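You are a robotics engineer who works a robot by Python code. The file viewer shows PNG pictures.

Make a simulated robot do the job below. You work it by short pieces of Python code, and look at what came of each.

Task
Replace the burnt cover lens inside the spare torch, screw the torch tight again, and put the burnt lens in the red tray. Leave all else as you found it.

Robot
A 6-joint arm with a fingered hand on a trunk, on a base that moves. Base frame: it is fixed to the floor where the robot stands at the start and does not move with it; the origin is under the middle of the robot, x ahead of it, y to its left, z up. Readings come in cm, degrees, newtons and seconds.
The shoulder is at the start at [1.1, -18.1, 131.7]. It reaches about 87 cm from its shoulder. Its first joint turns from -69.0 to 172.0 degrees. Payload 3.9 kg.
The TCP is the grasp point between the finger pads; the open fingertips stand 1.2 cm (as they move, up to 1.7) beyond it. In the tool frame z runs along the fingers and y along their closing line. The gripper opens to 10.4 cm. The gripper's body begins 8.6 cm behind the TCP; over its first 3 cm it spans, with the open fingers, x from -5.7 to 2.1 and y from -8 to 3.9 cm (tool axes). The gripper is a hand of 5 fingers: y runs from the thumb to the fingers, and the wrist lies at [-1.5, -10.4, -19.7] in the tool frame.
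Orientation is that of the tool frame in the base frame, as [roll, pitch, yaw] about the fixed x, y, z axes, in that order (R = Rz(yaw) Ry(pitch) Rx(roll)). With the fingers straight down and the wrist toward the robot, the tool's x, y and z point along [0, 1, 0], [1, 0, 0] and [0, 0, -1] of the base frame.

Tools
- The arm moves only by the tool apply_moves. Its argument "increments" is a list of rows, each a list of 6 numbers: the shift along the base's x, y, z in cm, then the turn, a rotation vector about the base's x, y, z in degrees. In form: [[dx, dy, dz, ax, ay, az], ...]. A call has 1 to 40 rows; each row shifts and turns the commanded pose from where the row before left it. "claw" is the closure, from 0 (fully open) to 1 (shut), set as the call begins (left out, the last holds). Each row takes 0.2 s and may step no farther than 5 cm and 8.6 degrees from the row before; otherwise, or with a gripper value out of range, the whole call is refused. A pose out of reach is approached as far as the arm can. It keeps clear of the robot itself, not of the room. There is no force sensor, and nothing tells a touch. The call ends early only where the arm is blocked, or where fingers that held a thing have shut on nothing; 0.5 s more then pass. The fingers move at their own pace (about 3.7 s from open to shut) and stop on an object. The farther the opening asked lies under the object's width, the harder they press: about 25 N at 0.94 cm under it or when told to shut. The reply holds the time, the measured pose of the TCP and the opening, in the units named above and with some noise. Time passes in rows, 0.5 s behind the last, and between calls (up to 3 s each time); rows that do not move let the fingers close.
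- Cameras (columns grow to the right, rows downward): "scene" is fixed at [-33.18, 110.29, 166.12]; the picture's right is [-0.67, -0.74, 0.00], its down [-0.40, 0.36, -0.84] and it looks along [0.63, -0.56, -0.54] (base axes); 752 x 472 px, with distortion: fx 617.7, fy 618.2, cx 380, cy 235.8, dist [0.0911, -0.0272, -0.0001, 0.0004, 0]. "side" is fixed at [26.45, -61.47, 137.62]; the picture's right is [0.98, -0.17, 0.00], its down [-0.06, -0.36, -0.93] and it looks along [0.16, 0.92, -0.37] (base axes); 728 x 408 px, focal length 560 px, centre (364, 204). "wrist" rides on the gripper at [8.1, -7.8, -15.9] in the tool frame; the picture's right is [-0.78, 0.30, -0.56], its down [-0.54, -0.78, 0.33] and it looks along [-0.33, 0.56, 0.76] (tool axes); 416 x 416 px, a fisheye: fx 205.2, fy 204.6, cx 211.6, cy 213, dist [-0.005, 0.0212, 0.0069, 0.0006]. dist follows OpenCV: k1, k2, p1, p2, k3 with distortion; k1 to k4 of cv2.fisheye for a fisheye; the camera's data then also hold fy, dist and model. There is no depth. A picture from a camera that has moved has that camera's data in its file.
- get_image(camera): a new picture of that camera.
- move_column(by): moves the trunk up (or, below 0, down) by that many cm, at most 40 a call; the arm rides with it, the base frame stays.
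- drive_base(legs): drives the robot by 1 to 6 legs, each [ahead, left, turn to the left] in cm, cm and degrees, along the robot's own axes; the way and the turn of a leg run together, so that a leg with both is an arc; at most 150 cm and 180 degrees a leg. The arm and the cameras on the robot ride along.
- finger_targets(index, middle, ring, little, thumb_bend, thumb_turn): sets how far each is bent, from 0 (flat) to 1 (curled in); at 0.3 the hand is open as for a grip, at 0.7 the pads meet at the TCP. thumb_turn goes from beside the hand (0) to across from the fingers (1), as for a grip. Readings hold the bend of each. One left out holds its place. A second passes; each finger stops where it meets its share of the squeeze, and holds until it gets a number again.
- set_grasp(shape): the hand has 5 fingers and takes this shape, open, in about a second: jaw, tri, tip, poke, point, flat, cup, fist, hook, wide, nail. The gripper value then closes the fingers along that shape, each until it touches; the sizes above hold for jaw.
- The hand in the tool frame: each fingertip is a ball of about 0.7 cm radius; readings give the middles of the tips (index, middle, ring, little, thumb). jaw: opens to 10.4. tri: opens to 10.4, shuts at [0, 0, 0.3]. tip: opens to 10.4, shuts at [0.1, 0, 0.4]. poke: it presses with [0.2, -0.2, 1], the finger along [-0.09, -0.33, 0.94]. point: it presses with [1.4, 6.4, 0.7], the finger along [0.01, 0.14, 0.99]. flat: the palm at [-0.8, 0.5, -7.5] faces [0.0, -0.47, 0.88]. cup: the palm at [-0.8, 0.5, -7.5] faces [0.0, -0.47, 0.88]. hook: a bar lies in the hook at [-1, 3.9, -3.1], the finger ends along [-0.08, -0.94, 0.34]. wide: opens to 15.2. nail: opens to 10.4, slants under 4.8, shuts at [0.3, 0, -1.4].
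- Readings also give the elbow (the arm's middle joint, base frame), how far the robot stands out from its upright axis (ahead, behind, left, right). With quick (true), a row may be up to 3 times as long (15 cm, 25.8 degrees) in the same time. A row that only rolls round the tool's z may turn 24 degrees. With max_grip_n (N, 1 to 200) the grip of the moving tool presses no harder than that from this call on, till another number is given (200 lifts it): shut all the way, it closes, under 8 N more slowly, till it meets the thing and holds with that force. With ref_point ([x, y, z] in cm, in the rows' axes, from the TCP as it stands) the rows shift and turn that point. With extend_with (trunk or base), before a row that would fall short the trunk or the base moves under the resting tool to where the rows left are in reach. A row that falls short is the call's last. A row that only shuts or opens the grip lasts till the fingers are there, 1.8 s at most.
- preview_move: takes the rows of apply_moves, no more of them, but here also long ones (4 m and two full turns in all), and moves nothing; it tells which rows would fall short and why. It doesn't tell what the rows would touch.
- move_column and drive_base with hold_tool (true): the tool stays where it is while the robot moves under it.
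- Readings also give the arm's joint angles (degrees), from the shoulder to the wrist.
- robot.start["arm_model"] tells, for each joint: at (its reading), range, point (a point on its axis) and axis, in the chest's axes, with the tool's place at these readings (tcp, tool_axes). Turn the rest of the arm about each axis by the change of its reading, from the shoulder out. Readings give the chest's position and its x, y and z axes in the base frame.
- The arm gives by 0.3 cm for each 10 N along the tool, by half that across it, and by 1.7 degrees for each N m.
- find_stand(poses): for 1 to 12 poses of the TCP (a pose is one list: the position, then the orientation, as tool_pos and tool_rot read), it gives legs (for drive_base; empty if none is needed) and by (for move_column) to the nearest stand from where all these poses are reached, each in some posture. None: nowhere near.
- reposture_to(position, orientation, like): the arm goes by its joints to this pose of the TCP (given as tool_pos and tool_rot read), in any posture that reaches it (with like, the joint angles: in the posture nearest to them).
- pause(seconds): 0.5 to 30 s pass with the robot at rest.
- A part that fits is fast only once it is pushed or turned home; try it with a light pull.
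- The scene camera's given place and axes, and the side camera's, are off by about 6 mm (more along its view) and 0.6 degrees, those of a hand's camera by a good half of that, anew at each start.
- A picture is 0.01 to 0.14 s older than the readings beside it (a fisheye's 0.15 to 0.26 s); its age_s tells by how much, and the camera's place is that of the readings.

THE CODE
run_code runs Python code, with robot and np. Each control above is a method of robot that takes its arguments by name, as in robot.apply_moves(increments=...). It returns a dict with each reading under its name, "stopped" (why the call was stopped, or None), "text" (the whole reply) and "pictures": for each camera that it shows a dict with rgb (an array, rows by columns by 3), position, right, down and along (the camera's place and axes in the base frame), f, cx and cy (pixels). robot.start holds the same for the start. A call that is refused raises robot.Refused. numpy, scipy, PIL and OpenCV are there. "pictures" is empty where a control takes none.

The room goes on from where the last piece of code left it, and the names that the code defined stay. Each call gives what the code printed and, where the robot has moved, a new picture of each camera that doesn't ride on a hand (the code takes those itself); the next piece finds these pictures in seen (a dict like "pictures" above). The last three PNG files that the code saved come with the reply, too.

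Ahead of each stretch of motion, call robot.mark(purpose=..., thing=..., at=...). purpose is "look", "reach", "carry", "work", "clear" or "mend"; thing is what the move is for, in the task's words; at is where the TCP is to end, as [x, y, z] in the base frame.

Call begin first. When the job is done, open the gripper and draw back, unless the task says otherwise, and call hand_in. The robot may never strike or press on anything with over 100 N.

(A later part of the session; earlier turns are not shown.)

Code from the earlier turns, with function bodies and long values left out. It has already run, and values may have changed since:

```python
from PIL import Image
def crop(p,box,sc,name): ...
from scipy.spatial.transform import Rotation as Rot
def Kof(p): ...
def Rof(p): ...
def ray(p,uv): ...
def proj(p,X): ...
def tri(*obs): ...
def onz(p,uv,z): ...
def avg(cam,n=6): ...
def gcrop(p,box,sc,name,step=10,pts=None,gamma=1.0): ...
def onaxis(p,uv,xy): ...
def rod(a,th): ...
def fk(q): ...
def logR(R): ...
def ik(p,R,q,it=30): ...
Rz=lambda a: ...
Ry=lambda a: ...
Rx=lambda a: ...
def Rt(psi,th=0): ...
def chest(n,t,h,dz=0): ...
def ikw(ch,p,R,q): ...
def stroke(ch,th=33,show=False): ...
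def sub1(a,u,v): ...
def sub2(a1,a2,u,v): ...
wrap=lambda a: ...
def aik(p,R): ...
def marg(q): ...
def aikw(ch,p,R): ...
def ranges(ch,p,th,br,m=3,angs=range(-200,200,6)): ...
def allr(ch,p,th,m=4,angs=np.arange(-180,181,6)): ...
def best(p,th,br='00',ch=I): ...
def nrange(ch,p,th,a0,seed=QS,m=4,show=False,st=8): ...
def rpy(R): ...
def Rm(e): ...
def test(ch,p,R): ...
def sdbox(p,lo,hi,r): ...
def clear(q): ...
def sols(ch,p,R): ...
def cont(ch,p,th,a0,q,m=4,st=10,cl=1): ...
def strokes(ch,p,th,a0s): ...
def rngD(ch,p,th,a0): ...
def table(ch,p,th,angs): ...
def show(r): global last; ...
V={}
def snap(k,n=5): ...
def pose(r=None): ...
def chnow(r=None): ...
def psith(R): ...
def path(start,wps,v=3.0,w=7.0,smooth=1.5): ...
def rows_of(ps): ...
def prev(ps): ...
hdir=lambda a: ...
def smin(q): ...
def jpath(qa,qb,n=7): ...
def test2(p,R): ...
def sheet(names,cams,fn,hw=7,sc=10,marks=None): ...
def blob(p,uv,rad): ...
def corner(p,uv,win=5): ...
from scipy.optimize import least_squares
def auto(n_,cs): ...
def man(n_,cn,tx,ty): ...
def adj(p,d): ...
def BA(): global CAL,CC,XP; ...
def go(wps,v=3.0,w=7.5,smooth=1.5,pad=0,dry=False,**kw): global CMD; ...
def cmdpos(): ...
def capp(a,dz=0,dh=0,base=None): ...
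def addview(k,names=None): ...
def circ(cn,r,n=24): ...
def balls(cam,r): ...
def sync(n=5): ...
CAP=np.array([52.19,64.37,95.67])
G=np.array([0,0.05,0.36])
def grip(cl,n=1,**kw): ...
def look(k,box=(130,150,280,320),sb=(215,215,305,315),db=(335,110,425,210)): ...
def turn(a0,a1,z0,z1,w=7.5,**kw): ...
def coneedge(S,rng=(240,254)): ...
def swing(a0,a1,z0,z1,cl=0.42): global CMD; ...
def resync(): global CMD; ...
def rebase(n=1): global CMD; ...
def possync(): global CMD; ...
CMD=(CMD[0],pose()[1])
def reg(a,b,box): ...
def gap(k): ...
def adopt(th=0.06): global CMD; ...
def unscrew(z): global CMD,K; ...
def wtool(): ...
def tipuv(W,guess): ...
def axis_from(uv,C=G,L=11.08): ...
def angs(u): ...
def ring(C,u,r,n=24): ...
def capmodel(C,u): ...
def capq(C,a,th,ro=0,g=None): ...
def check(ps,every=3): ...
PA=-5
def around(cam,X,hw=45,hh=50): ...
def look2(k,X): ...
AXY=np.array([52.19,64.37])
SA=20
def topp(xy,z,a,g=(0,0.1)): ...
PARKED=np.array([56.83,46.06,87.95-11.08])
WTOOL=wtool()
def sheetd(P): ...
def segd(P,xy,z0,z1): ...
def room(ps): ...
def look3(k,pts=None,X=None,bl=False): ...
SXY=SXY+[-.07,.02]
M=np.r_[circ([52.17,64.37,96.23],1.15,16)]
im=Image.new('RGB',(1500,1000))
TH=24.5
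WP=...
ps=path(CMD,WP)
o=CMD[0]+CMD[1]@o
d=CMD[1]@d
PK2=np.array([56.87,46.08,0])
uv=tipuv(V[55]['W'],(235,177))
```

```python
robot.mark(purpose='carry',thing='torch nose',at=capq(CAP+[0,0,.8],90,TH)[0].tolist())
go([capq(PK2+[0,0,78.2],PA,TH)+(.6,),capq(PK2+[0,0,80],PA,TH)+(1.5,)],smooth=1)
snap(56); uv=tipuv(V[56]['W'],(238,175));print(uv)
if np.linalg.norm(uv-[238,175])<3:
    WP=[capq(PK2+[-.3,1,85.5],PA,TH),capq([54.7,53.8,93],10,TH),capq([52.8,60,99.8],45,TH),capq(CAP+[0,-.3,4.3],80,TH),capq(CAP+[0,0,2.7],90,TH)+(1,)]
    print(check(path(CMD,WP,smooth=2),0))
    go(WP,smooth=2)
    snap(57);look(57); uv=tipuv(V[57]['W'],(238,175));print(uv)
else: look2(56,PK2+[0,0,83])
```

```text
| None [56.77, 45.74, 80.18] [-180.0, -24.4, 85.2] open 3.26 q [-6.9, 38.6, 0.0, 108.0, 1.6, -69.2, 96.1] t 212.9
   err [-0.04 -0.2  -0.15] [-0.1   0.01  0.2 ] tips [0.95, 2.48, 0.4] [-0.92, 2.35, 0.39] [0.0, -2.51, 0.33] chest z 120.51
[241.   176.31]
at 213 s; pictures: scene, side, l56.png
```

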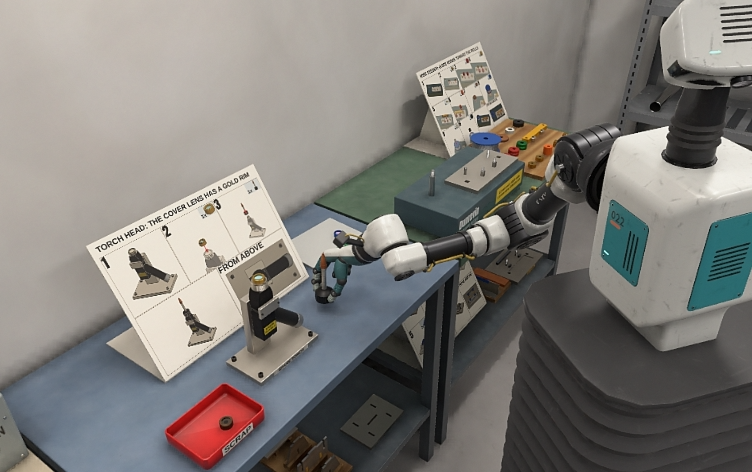

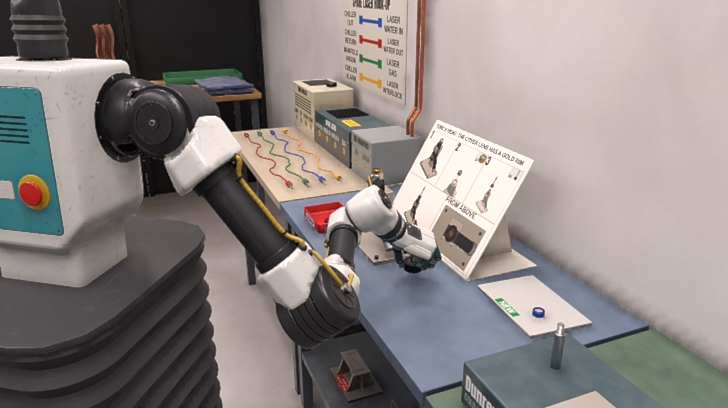

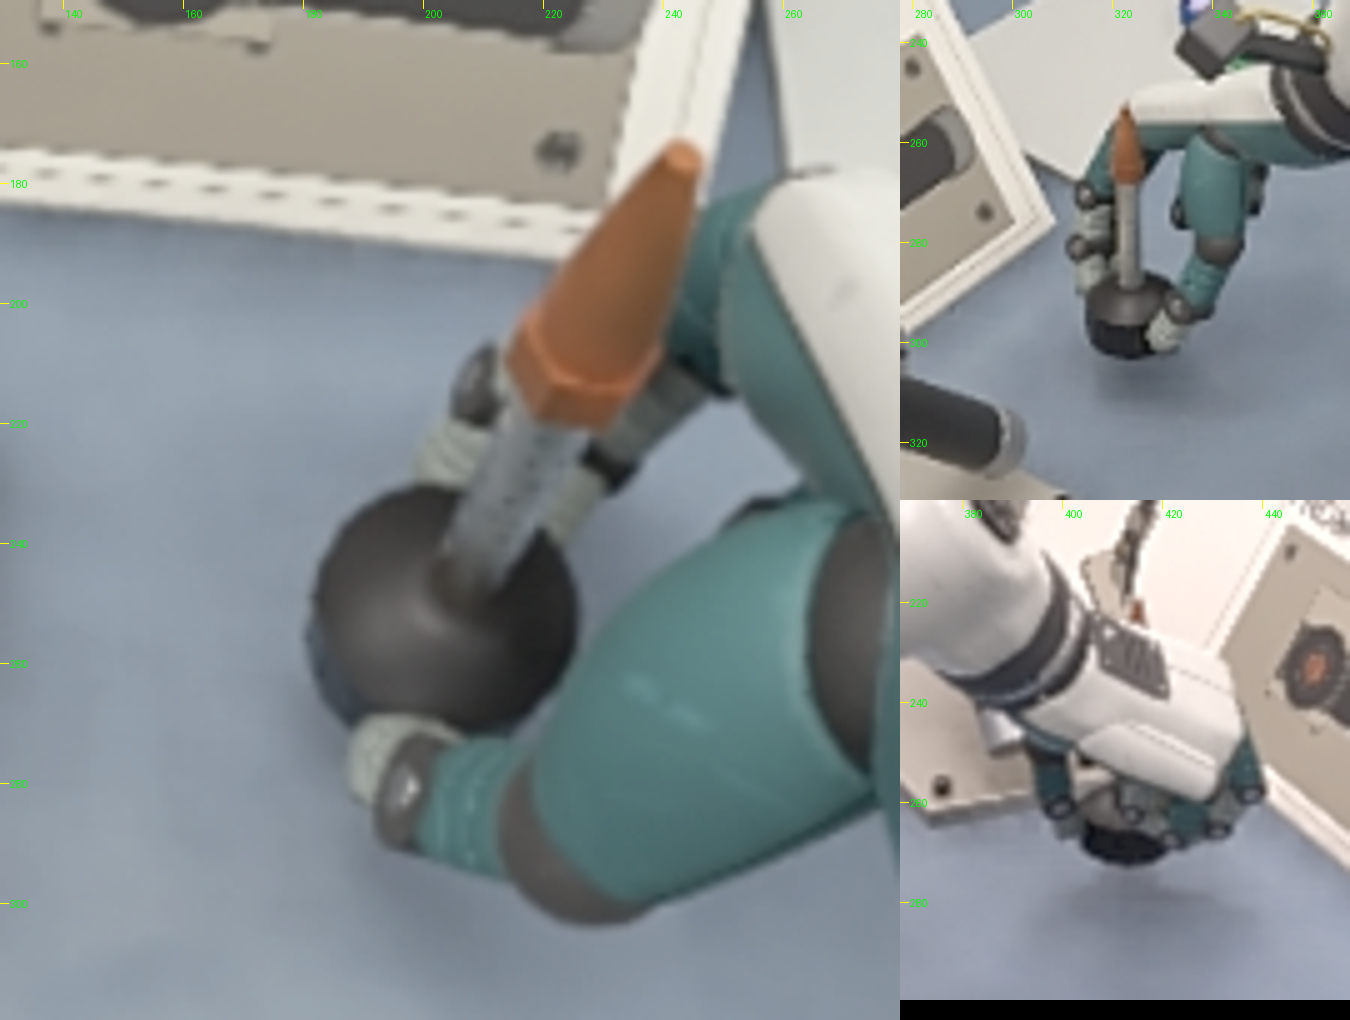

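```python
from scipy.ndimage import map_coordinates
def edges(W,c0,angles,r0=16,r1=29):
    g=W['rgb'].astype(float).mean(2); out=[]
    for a in np.radians(angles):
        rs=np.arange(r0,r1,.1); d=np.array([np.cos(a),np.sin(a)]); pr=map_coordinates(g,[c0[1]+rs*d[1],c0[0]+rs*d[0]],order=3)
        out.append(c0+rs[np.argmax(np.gradient(pr))]*d)
    return np.array(out)
def uax(th,ro): return np.array([np.sin(np.radians(th))*np.cos(np.radians(ro)),np.sin(np.radians(ro)),-np.cos(np.radians(th))*np.cos(np.radians(ro))])
def fitcap(W,tipg,h0,angles=list(range(195,260,8))+list(range(-25,20,8)),R=2.1):
    tu=tipuv(W,tipg); E=edges(W,np.array([204,251.]),angles)
    def res(x):
        C=x[:3];u=uax(*x[3:]); e=[]
        for uv in E:
            o,d=ray(WTOOL,uv);T=C+.85*u; e.append((np.linalg.norm(o+d*((T-o)@u)/(d@u)-T)-R)/.04)
        return np.r_[e,(proj(WTOOL,C+11.08*u)[0]-tu)/.4,((C-G)@u-h0)/.03]
    so=least_squares(res,np.r_[G,25,0],loss='soft_l1'); print('fit',tu,so.x,'res',so.fun[:len(E)].mean()*.04,so.fun[:len(E)].std()*.04); return so.x
for k,g,h in[(8,(215.5,163),0),(10,(215.5,164),0),(35,(214.5,165),0),(40,(237.8,169.5),.1),(54,(232,183),-1.1),(55,(238,175),-.38),(56,(243,175.5),-.38)]: x=fitcap(V[k]['W'],g,h)
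def held(C,a,x):
    u=uax(*x[3:]); R=Rt(a,x[3]); R=Rot.align_vectors([[0,0,1.]],[R@u])[0].as_matrix()@R
    return (np.array(C,float)-R@x[:3],R)
HX=x
WP=[held(PK2+[-.3,1,85.2],PA,HX),held([54.7,53.8,92.8],10,HX),held([52.8,60,99.5],45,HX),held(CAP+[0,-.3,4.1],80,HX),held(CAP+[0,0,2.3],90,HX)+(1,)]
print(check(path(CMD,WP,smooth=2),0))
go(WP,smooth=2)
snap(57);look(57); x=fitcap(V[57]['W'],(243,175.5),-.38)
```

```text
fit [216.66 163.  ] [ 0.04  0.28  0.36 30.3  -1.19] res 0.13741945569493716 0.2435016215466735
fit [215.81 165.  ] [-0.08  0.07  0.31 30.99 -0.84] res 0.04780194501782983 0.17737503780827527
fit [214.46 165.46] [-0.04 -0.04  0.35 30.98 -0.54] res 0.023779408730871913 0.13645518870418039
fit [237.79 169.43] [-0.04 -0.09  0.23 25.24  0.34] res -0.00462219892557713 0.016791125376961452
fit [232.39 183.39] [-0.39  0.07  1.39 24.26  0.09] res -0.002292728297694661 0.01685572646290927
fit [238.62 174.34] [-0.17  0.12  0.69 24.12  0.25] res 0.013957129875341765 0.04425530960831343
fit [244. 176.] [-0.12  0.01  0.73 22.24  1.02] res -0.004862361584164976 0.01642362368406467
8.5
| None [52.47, 64.33, 98.76] [178.9, -22.1, -179.5] open 3.29 q [53.6, 32.2, 0.0, 72.4, 61.5, -98.1, -13.5] t 217.8
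   err [ 0.11 -0.02  0.07] [ 0.   -0.14  0.08] tips [0.95, 2.48, 0.4] [-0.92, 2.35, 0.39] [0.0, -2.51, 0.33] chest z 120.5
fit [246. 178.] [-0.1   0.02  0.73 21.47  0.52] res -0.0039033113581025346 0.014483963795594287
at 218 s; pictures: scene, side, l57.png
```

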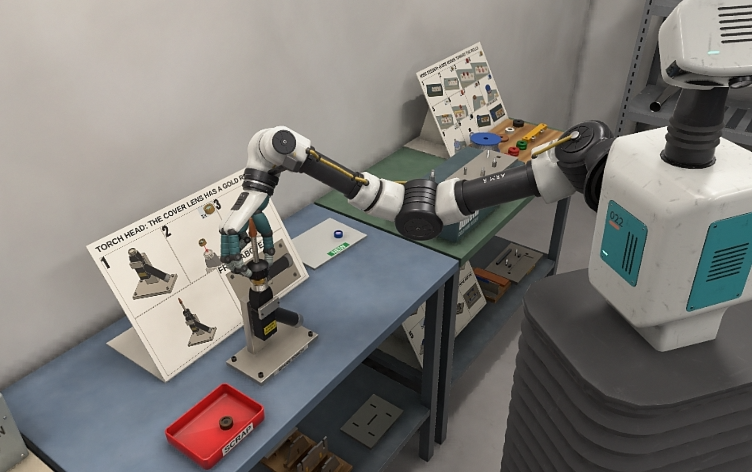

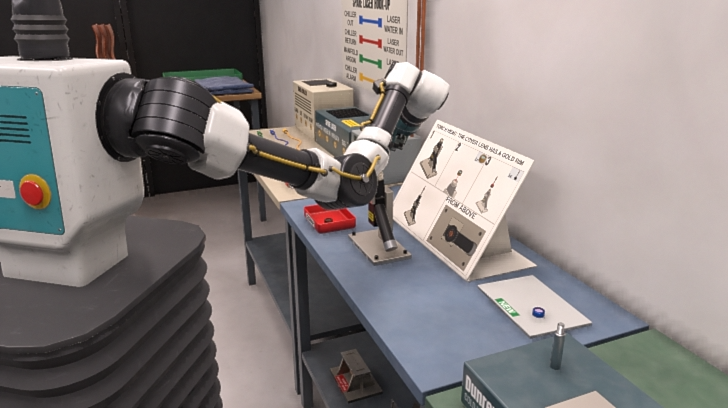

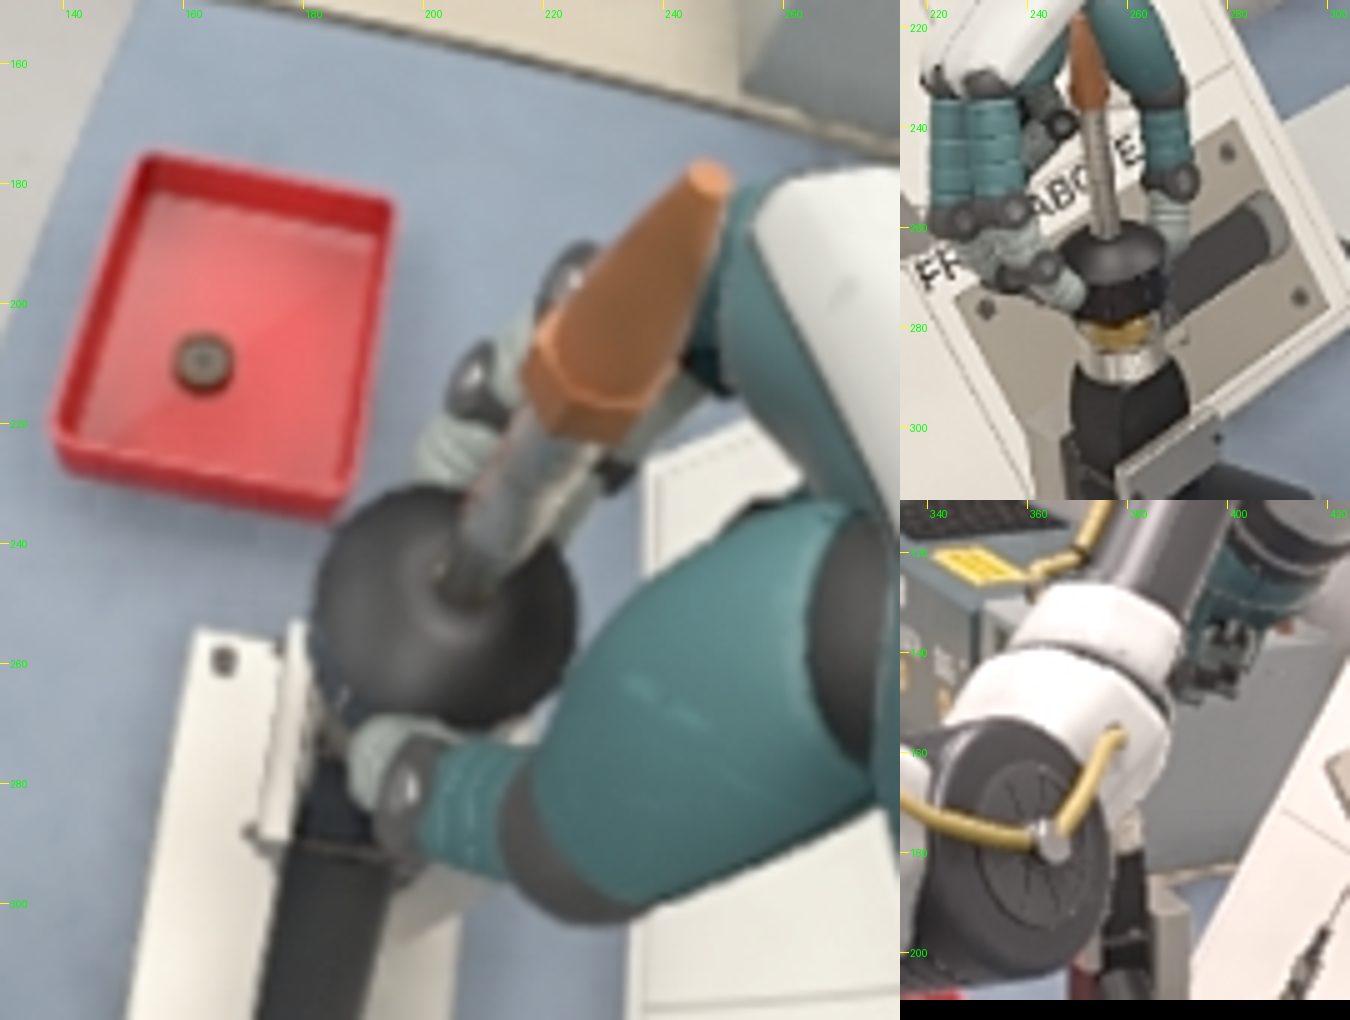

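```python
HX=fitcap(V[57]['W'],(247.3,179),-.38); possync()
Cw=CMD[0]+CMD[1]@HX[:3]; u=CMD[1]@uax(*HX[3:]); print(Cw,u)
print('b1',proj(WTOOL,CMD[1].T@(XP['b1']-CMD[0])),blob(V[57]['W'],(167,259.5),4))
im=Image.new('RGB',(1200,1020))
im.paste(gcrop(V[57]['S'],(235,212,285,297),12,None,gamma=.7,pts=proj(CC['S'],capmodel(Cw,u))),(0,0))
im.paste(gcrop(V[35]['S'],(235,212,285,297),12,None,gamma=.7,pts=proj(CC['S'],capmodel(CAP+[0,0,.45],np.array([0,0,1.])))),(600,0)); im.save('a.png')
c=chnow(); table(c,CAP+[0,0,.9],21,range(-55,96,15))
```

```text
fit [247.81 179.85] [-0.1   0.02  0.73 20.85  0.12] res -0.0025368401840687228 0.014708374609948132
   possync [0.01 0.   0.03]
[52.17 64.38 97.97] [ 0.02 -0.02  1.  ]
b1 [[166.83 259.32]] [166.79 259.77]
-55 True [  53.   -1.    0.   63.  -46. -111.  111.] 7.2 [ 24.  45. 101.] [ 39.  68. 114.]
-40 True [  48.    0.    0.   74.  -43. -105.   96.] 5.2 [24. 43. 99.] [ 39.  65. 114.]
-25 True [  43.    2.    0.   84.  -36. -101.   83.] 3.7 [25. 41. 97.] [ 39.  61. 114.]
-10 True [ 40.   6.   0.  91. -26. -97.  71.] 3.0 [26. 38. 96.] [ 40.  58. 114.]
5 True [ 37.  11.   0.  97. -12. -95.  60.] 3.2 [28. 36. 95.] [ 43.  55. 114.]
20 True [ 36.  18.   0. 100.   4. -92.  51.] 4.4 [31. 33. 95.] [ 45.  53. 114.]
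35 True [ 35.  24.   0. 100.  20. -89.  41.] 6.3 [34. 31. 96.] [ 48.  51. 114.]
50 True [ 36.  30.   0.  97.  35. -87.  29.] 8.4 [36. 29. 98.] [ 52.  51. 114.]
65 True [ 40.  32.   0.  90.  48. -88.  14.] 10.1 [ 38.  30. 100.] [ 55.  51. 114.]
80 True [ 46.  33.   0.  80.  57. -92.  -3.] 11.6 [ 39.  32. 102.] [ 59.  53. 114.]
95 True [ 55.  31.   0.  67.  60. -99. -21.] 13.3 [ 39.  35. 105.] [ 62.  55. 114.]
at 218 s; pictures: scene, side, a.png
```

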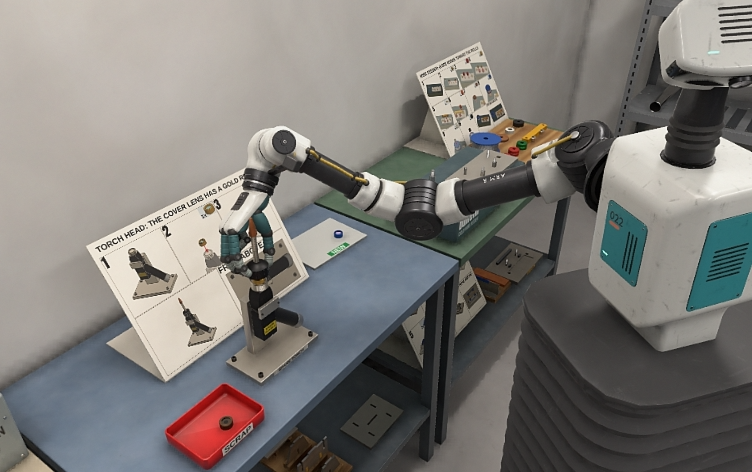

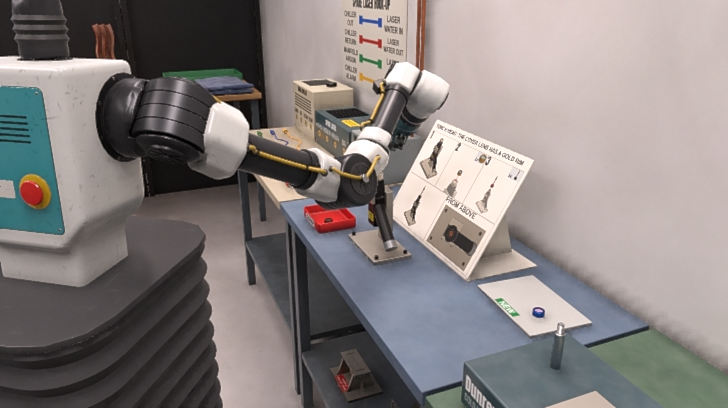

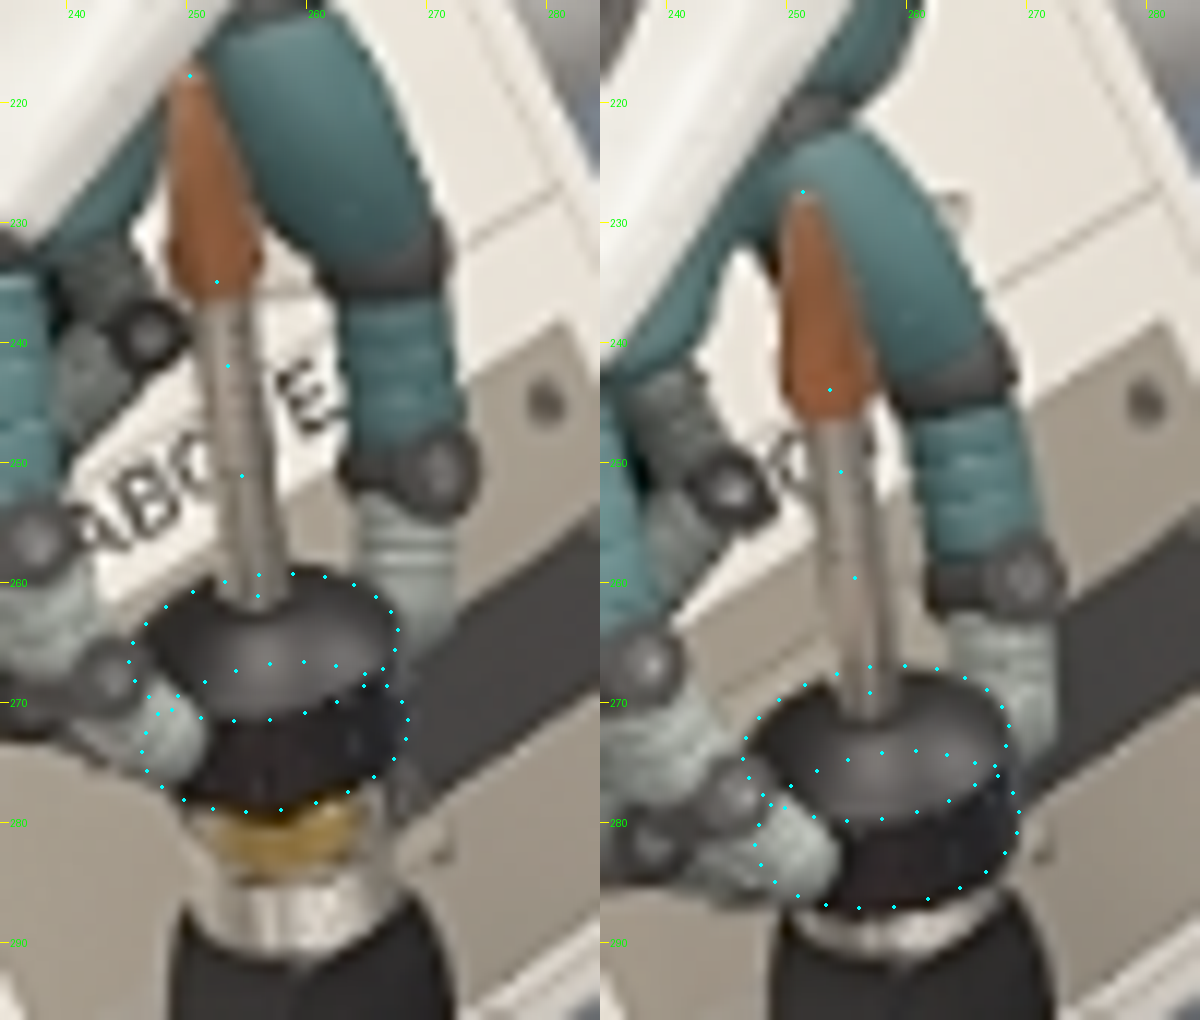

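```python
go([held(CAP+[0,0,1.4],95,HX)+(.5,),held(CAP+[0,0,.3],95,HX)+(.25,)],smooth=1)
snap(58);look(58); x=fitcap(V[58]['W'],(247.3,179),-.38); print(coneedge(V[58]['S']),gap(58))
im=Image.new('RGB',(1200,1020))
for j,k in enumerate((58,35)): im.paste(gcrop(V[k]['S'],(235,212,285,297),12,None,gamma=.7,pts=proj(CC['S'],capmodel(CAP+[0,0,.45],np.array([0,0,1.])))),(600*j,0))
im.save('a.png')
```

```text
| None [52.37, 64.33, 97.11] [179.5, -20.9, -174.5] open 3.27 q [55.3, 30.7, 0.0, 67.1, 60.3, -99.5, -21.2] t 219.6
   err [ 0.01 -0.03  0.42] [0.34 0.08 0.32] tips [0.81, 2.46, 0.36] [-0.8, 2.45, 0.36] [0.16, -2.5, 0.36] chest z 120.53
fit [246.25 179.75] [-0.08  0.03  0.74 21.17 -0.14] res -0.0015620817250288966 0.010076492857992243
244.8379631760311 1.353
at 220 s; pictures: scene, side, l58.png, a.png
```

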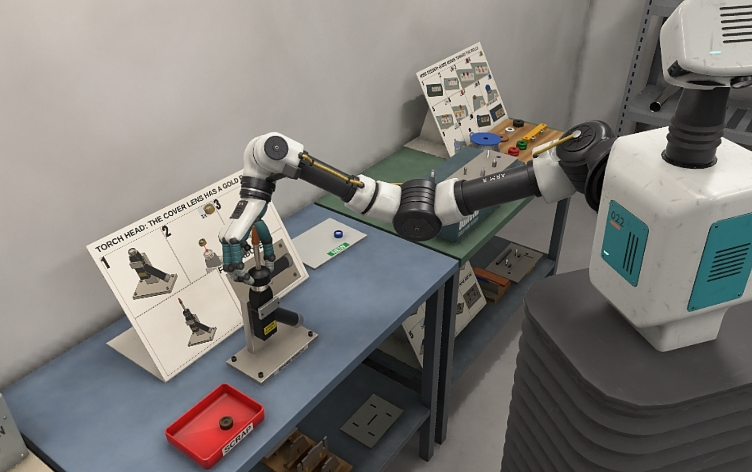

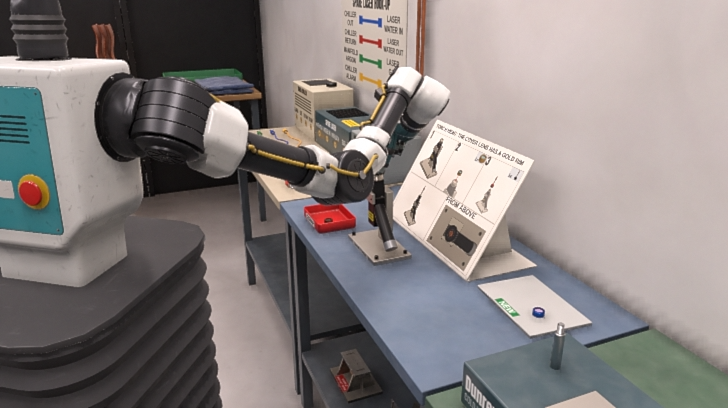

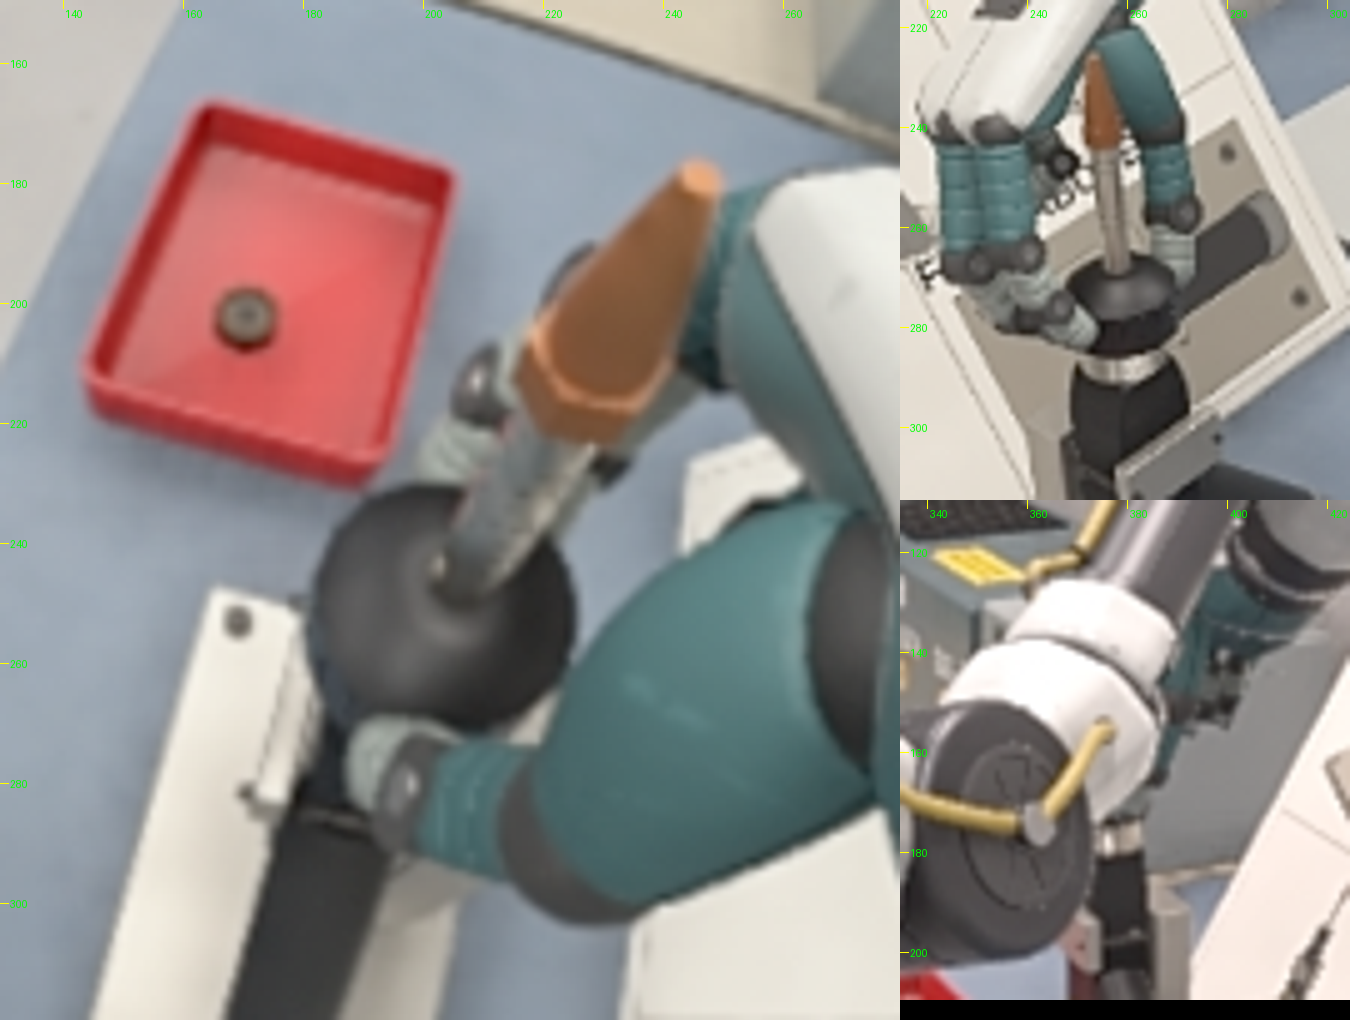

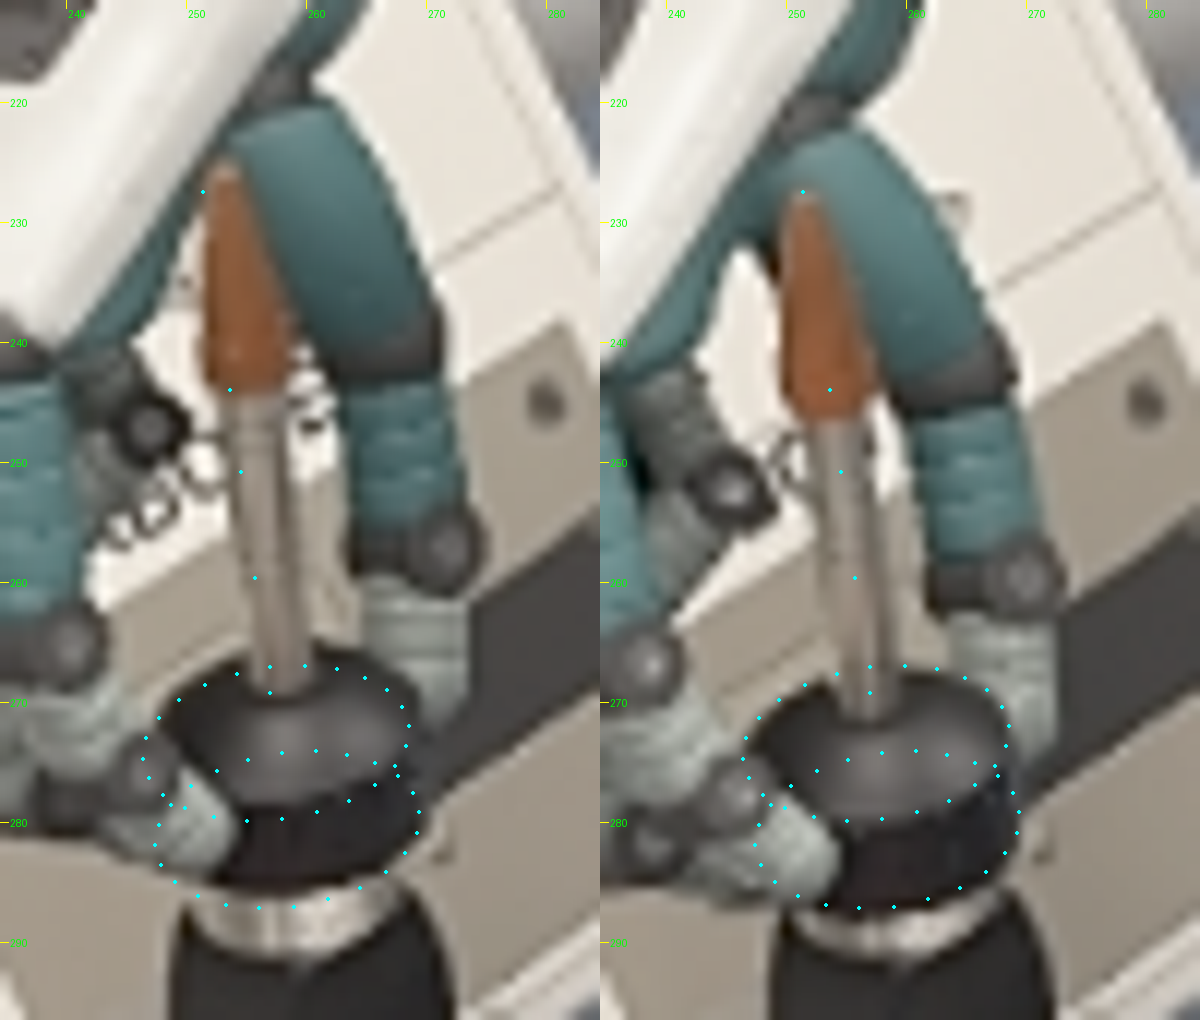

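```python
im=Image.new('RGB',(1500,500))
for j,k in enumerate((58,35,36)): im.paste(gcrop(V[k]['D'],(364,160,389,185),20,None,step=5,gamma=.6,pts=proj(CC['D'],circ([*AXY,95.5 if k==58 else 95.17],2.05))),(500*j,0))
im.save('a.png')
for k in(35,57,58):
    p,R=pose(V[k]['r']); print(k,p,psith(R),'b1',proj(WTOOL,R.T@(XP['b1']-p)))
print(proj(WTOOL,CMD[1].T@(XP['b1']-CMD[0])),blob(V[58]['W'],(169,253),4)); possync()
def tubex(S,y0,y1):
    g=S['rgb'].astype(float); return g[y0:y1,248:266].mean(2).mean(0).round(0)
print(tubex(V[58]['S'],258,263));print(tubex(V[35]['S'],260,265))
```

```text
35 [52.45 64.47 96.29] (np.float64(95.0951803989433), np.float64(30.800614119101848), np.float64(0.3435832270016777)) b1 [[183.93 259.68]]
57 [52.47 64.33 98.76] (np.float64(90.08610965630365), np.float64(22.10368123683038), np.float64(1.019172630814672)) b1 [[166.12 259.02]]
58 [52.37 64.33 97.11] (np.float64(95.32162704860843), np.float64(20.900727093684086), np.float64(0.46710148264961127)) b1 [[168.44 253.38]]
[[168.48 252.24]] [169.3  253.24]
   possync [ 0.02 -0.02  0.03]
[161. 149. 135. 128. 127. 129. 126.  97.  95. 105.  84.  76. 110. 133. 125. 108.  71.  59.]
[122. 122. 122. 122. 121. 107. 104. 109. 104.  93.  71.  97. 128. 119.  54.  43.  51.  56.]
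at 220 s; pictures: scene, side, a.png
```

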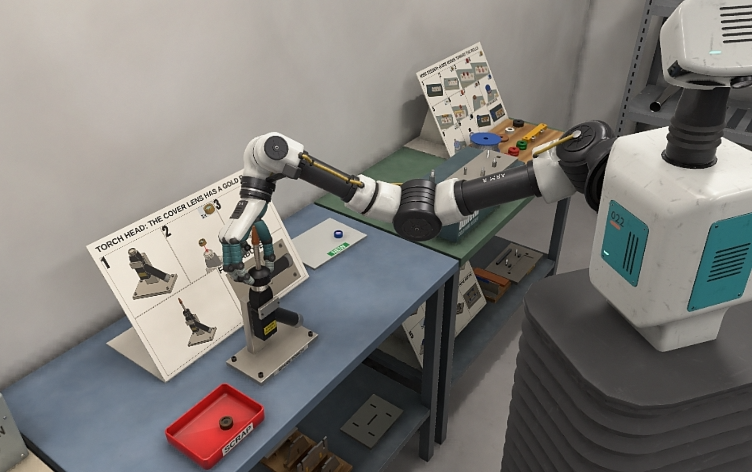

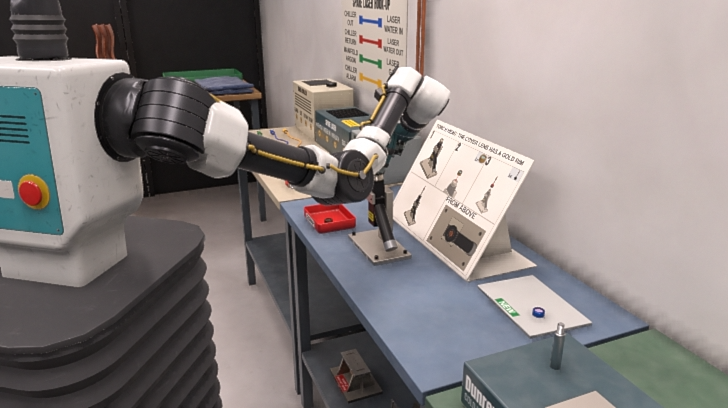

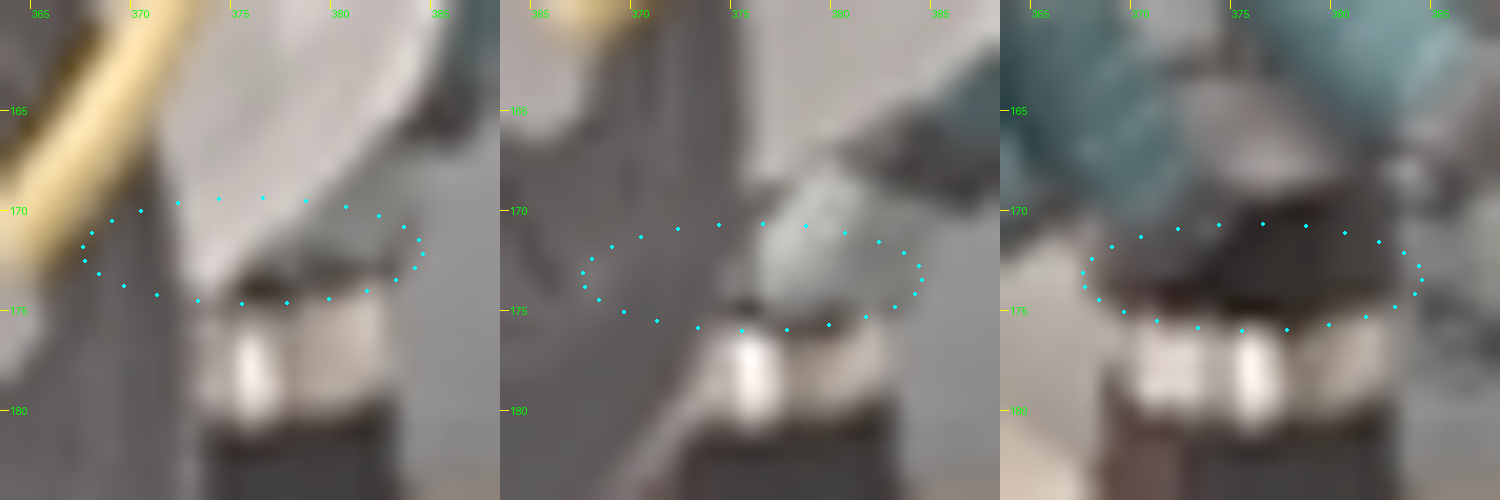

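```python
OFF=np.array([.12,.17,0]); HX=np.array([-.09,.02,.73,21.0,-.3])
robot.mark(purpose='work',thing='torch nose (set on thread)',at=held(CAP+OFF+[0,0,.4],95,HX)[0].tolist())
go([held(CAP+[0,0,.68],95,HX)+(.3,),held(CAP+OFF+[0,0,.68],95,HX)+(.1,),held(CAP+OFF+[0,0,.25],95,HX)+(.15,)],smooth=.5)
snap(59); x=fitcap(V[59]['W'],(246.3,179),-.38); print(coneedge(V[59]['S']),gap(59)); possync()
def cmp(k,k2=35,dz=.45):
    im=Image.new('RGB',(1200,1020))
    for j,kk in enumerate((k,k2)): im.paste(gcrop(V[kk]['S'],(235,212,285,297),12,None,gamma=.7,pts=proj(CC['S'],capmodel(CAP+[0,0,dz],np.array([0,0,1.])))),(600*j,0))
    im.save('a.png')
cmp(59)
```

```text
| None [52.56, 64.41, 96.69] [179.8, -20.9, -174.7] open 3.27 q [55.9, 30.1, 0.0, 65.6, 59.5, -99.3, -22.1] t 221.3
   err [ 0.07 -0.13  0.06] [ 0.49 -0.06  0.23] tips [0.84, 2.4, 0.43] [-0.75, 2.34, 0.24] [0.04, -2.63, 0.26] chest z 120.46
fit [246.   180.78] [-0.02 -0.07  0.76 20.85 -0.01] res -0.006501065115664831 0.021354290231758936
247.0128045823543 0.738
   possync [ 0.02 -0.01  0.01]
at 221 s; pictures: scene, side, a.png
```

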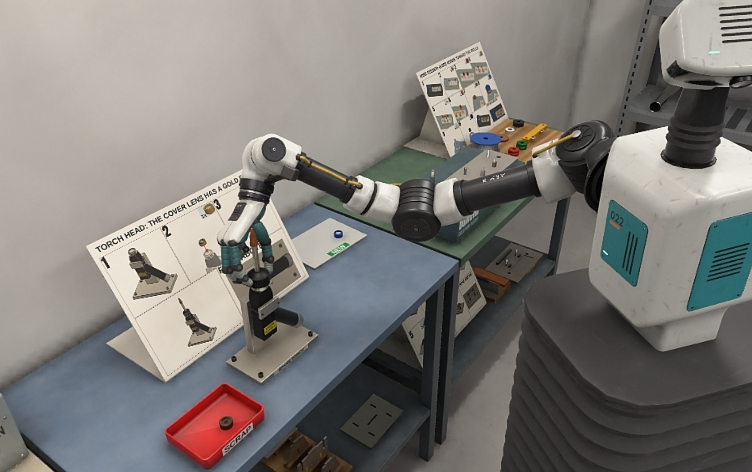

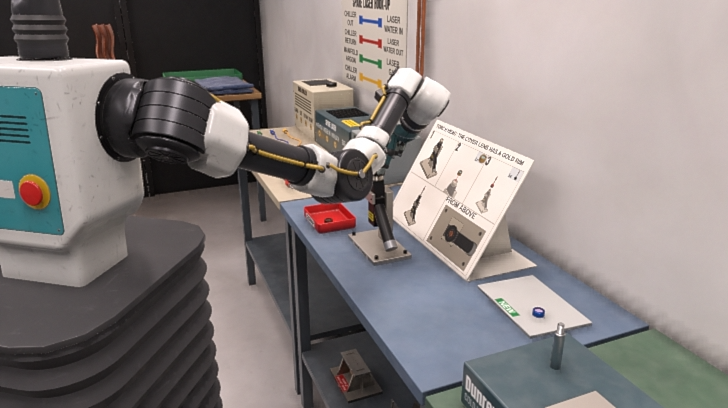

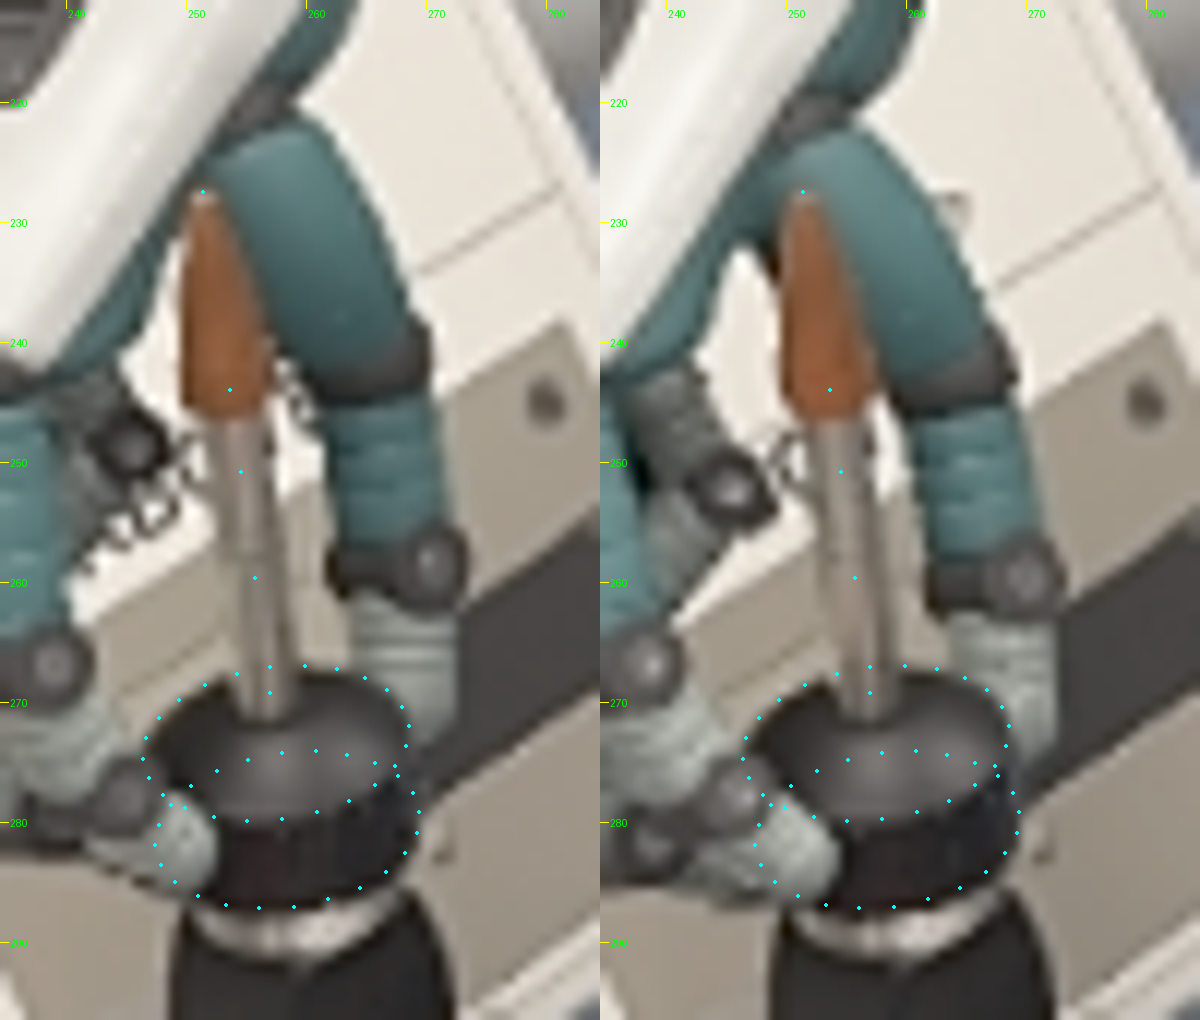

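```python
HX=np.array([-.04,-.03,.75,21.0,-.1])
robot.mark(purpose='work',thing='torch nose (screw on)',at=held(CAP+[0,0,.2],-45,HX)[0].tolist())
WP=[held(CAP+OFF*max(0,.5-f)+[0,0,.2-.1*f],95-140*f,HX) for f in np.linspace(0,1,11)[1:]]
go(WP,w=7)
snap(60);look(60); x=fitcap(V[60]['W'],(246,180),-.38); print(coneedge(V[60]['S']))
im=Image.new('RGB',(1500,1000))
for j,k in enumerate((60,36,33)): im.paste(gcrop(V[k]['D'],(360,120,393,186),15,None,step=5,gamma=.6),(500*j,0))
im.save('a.png')
```

```text
| None [52.03, 64.15, 96.72] [179.7, -21.1, 45.4] open 3.24 q [49.3, -0.7, 0.0, 71.8, -45.0, -107.6, 100.5] t 226.1
   err [-0.02 -0.03  0.24] [-0.2  -0.34  0.29] tips [0.86, 2.41, 0.42] [-0.81, 2.37, 0.42] [-0.08, -2.49, 0.3] chest z 120.49
fit [246.56 179.59] [-0.05 -0.03  0.75 20.95  0.29] res -0.004213641187174015 0.022952938069050313
246.73956094550672
at 226 s; pictures: scene, side, l60.png, a.png
```

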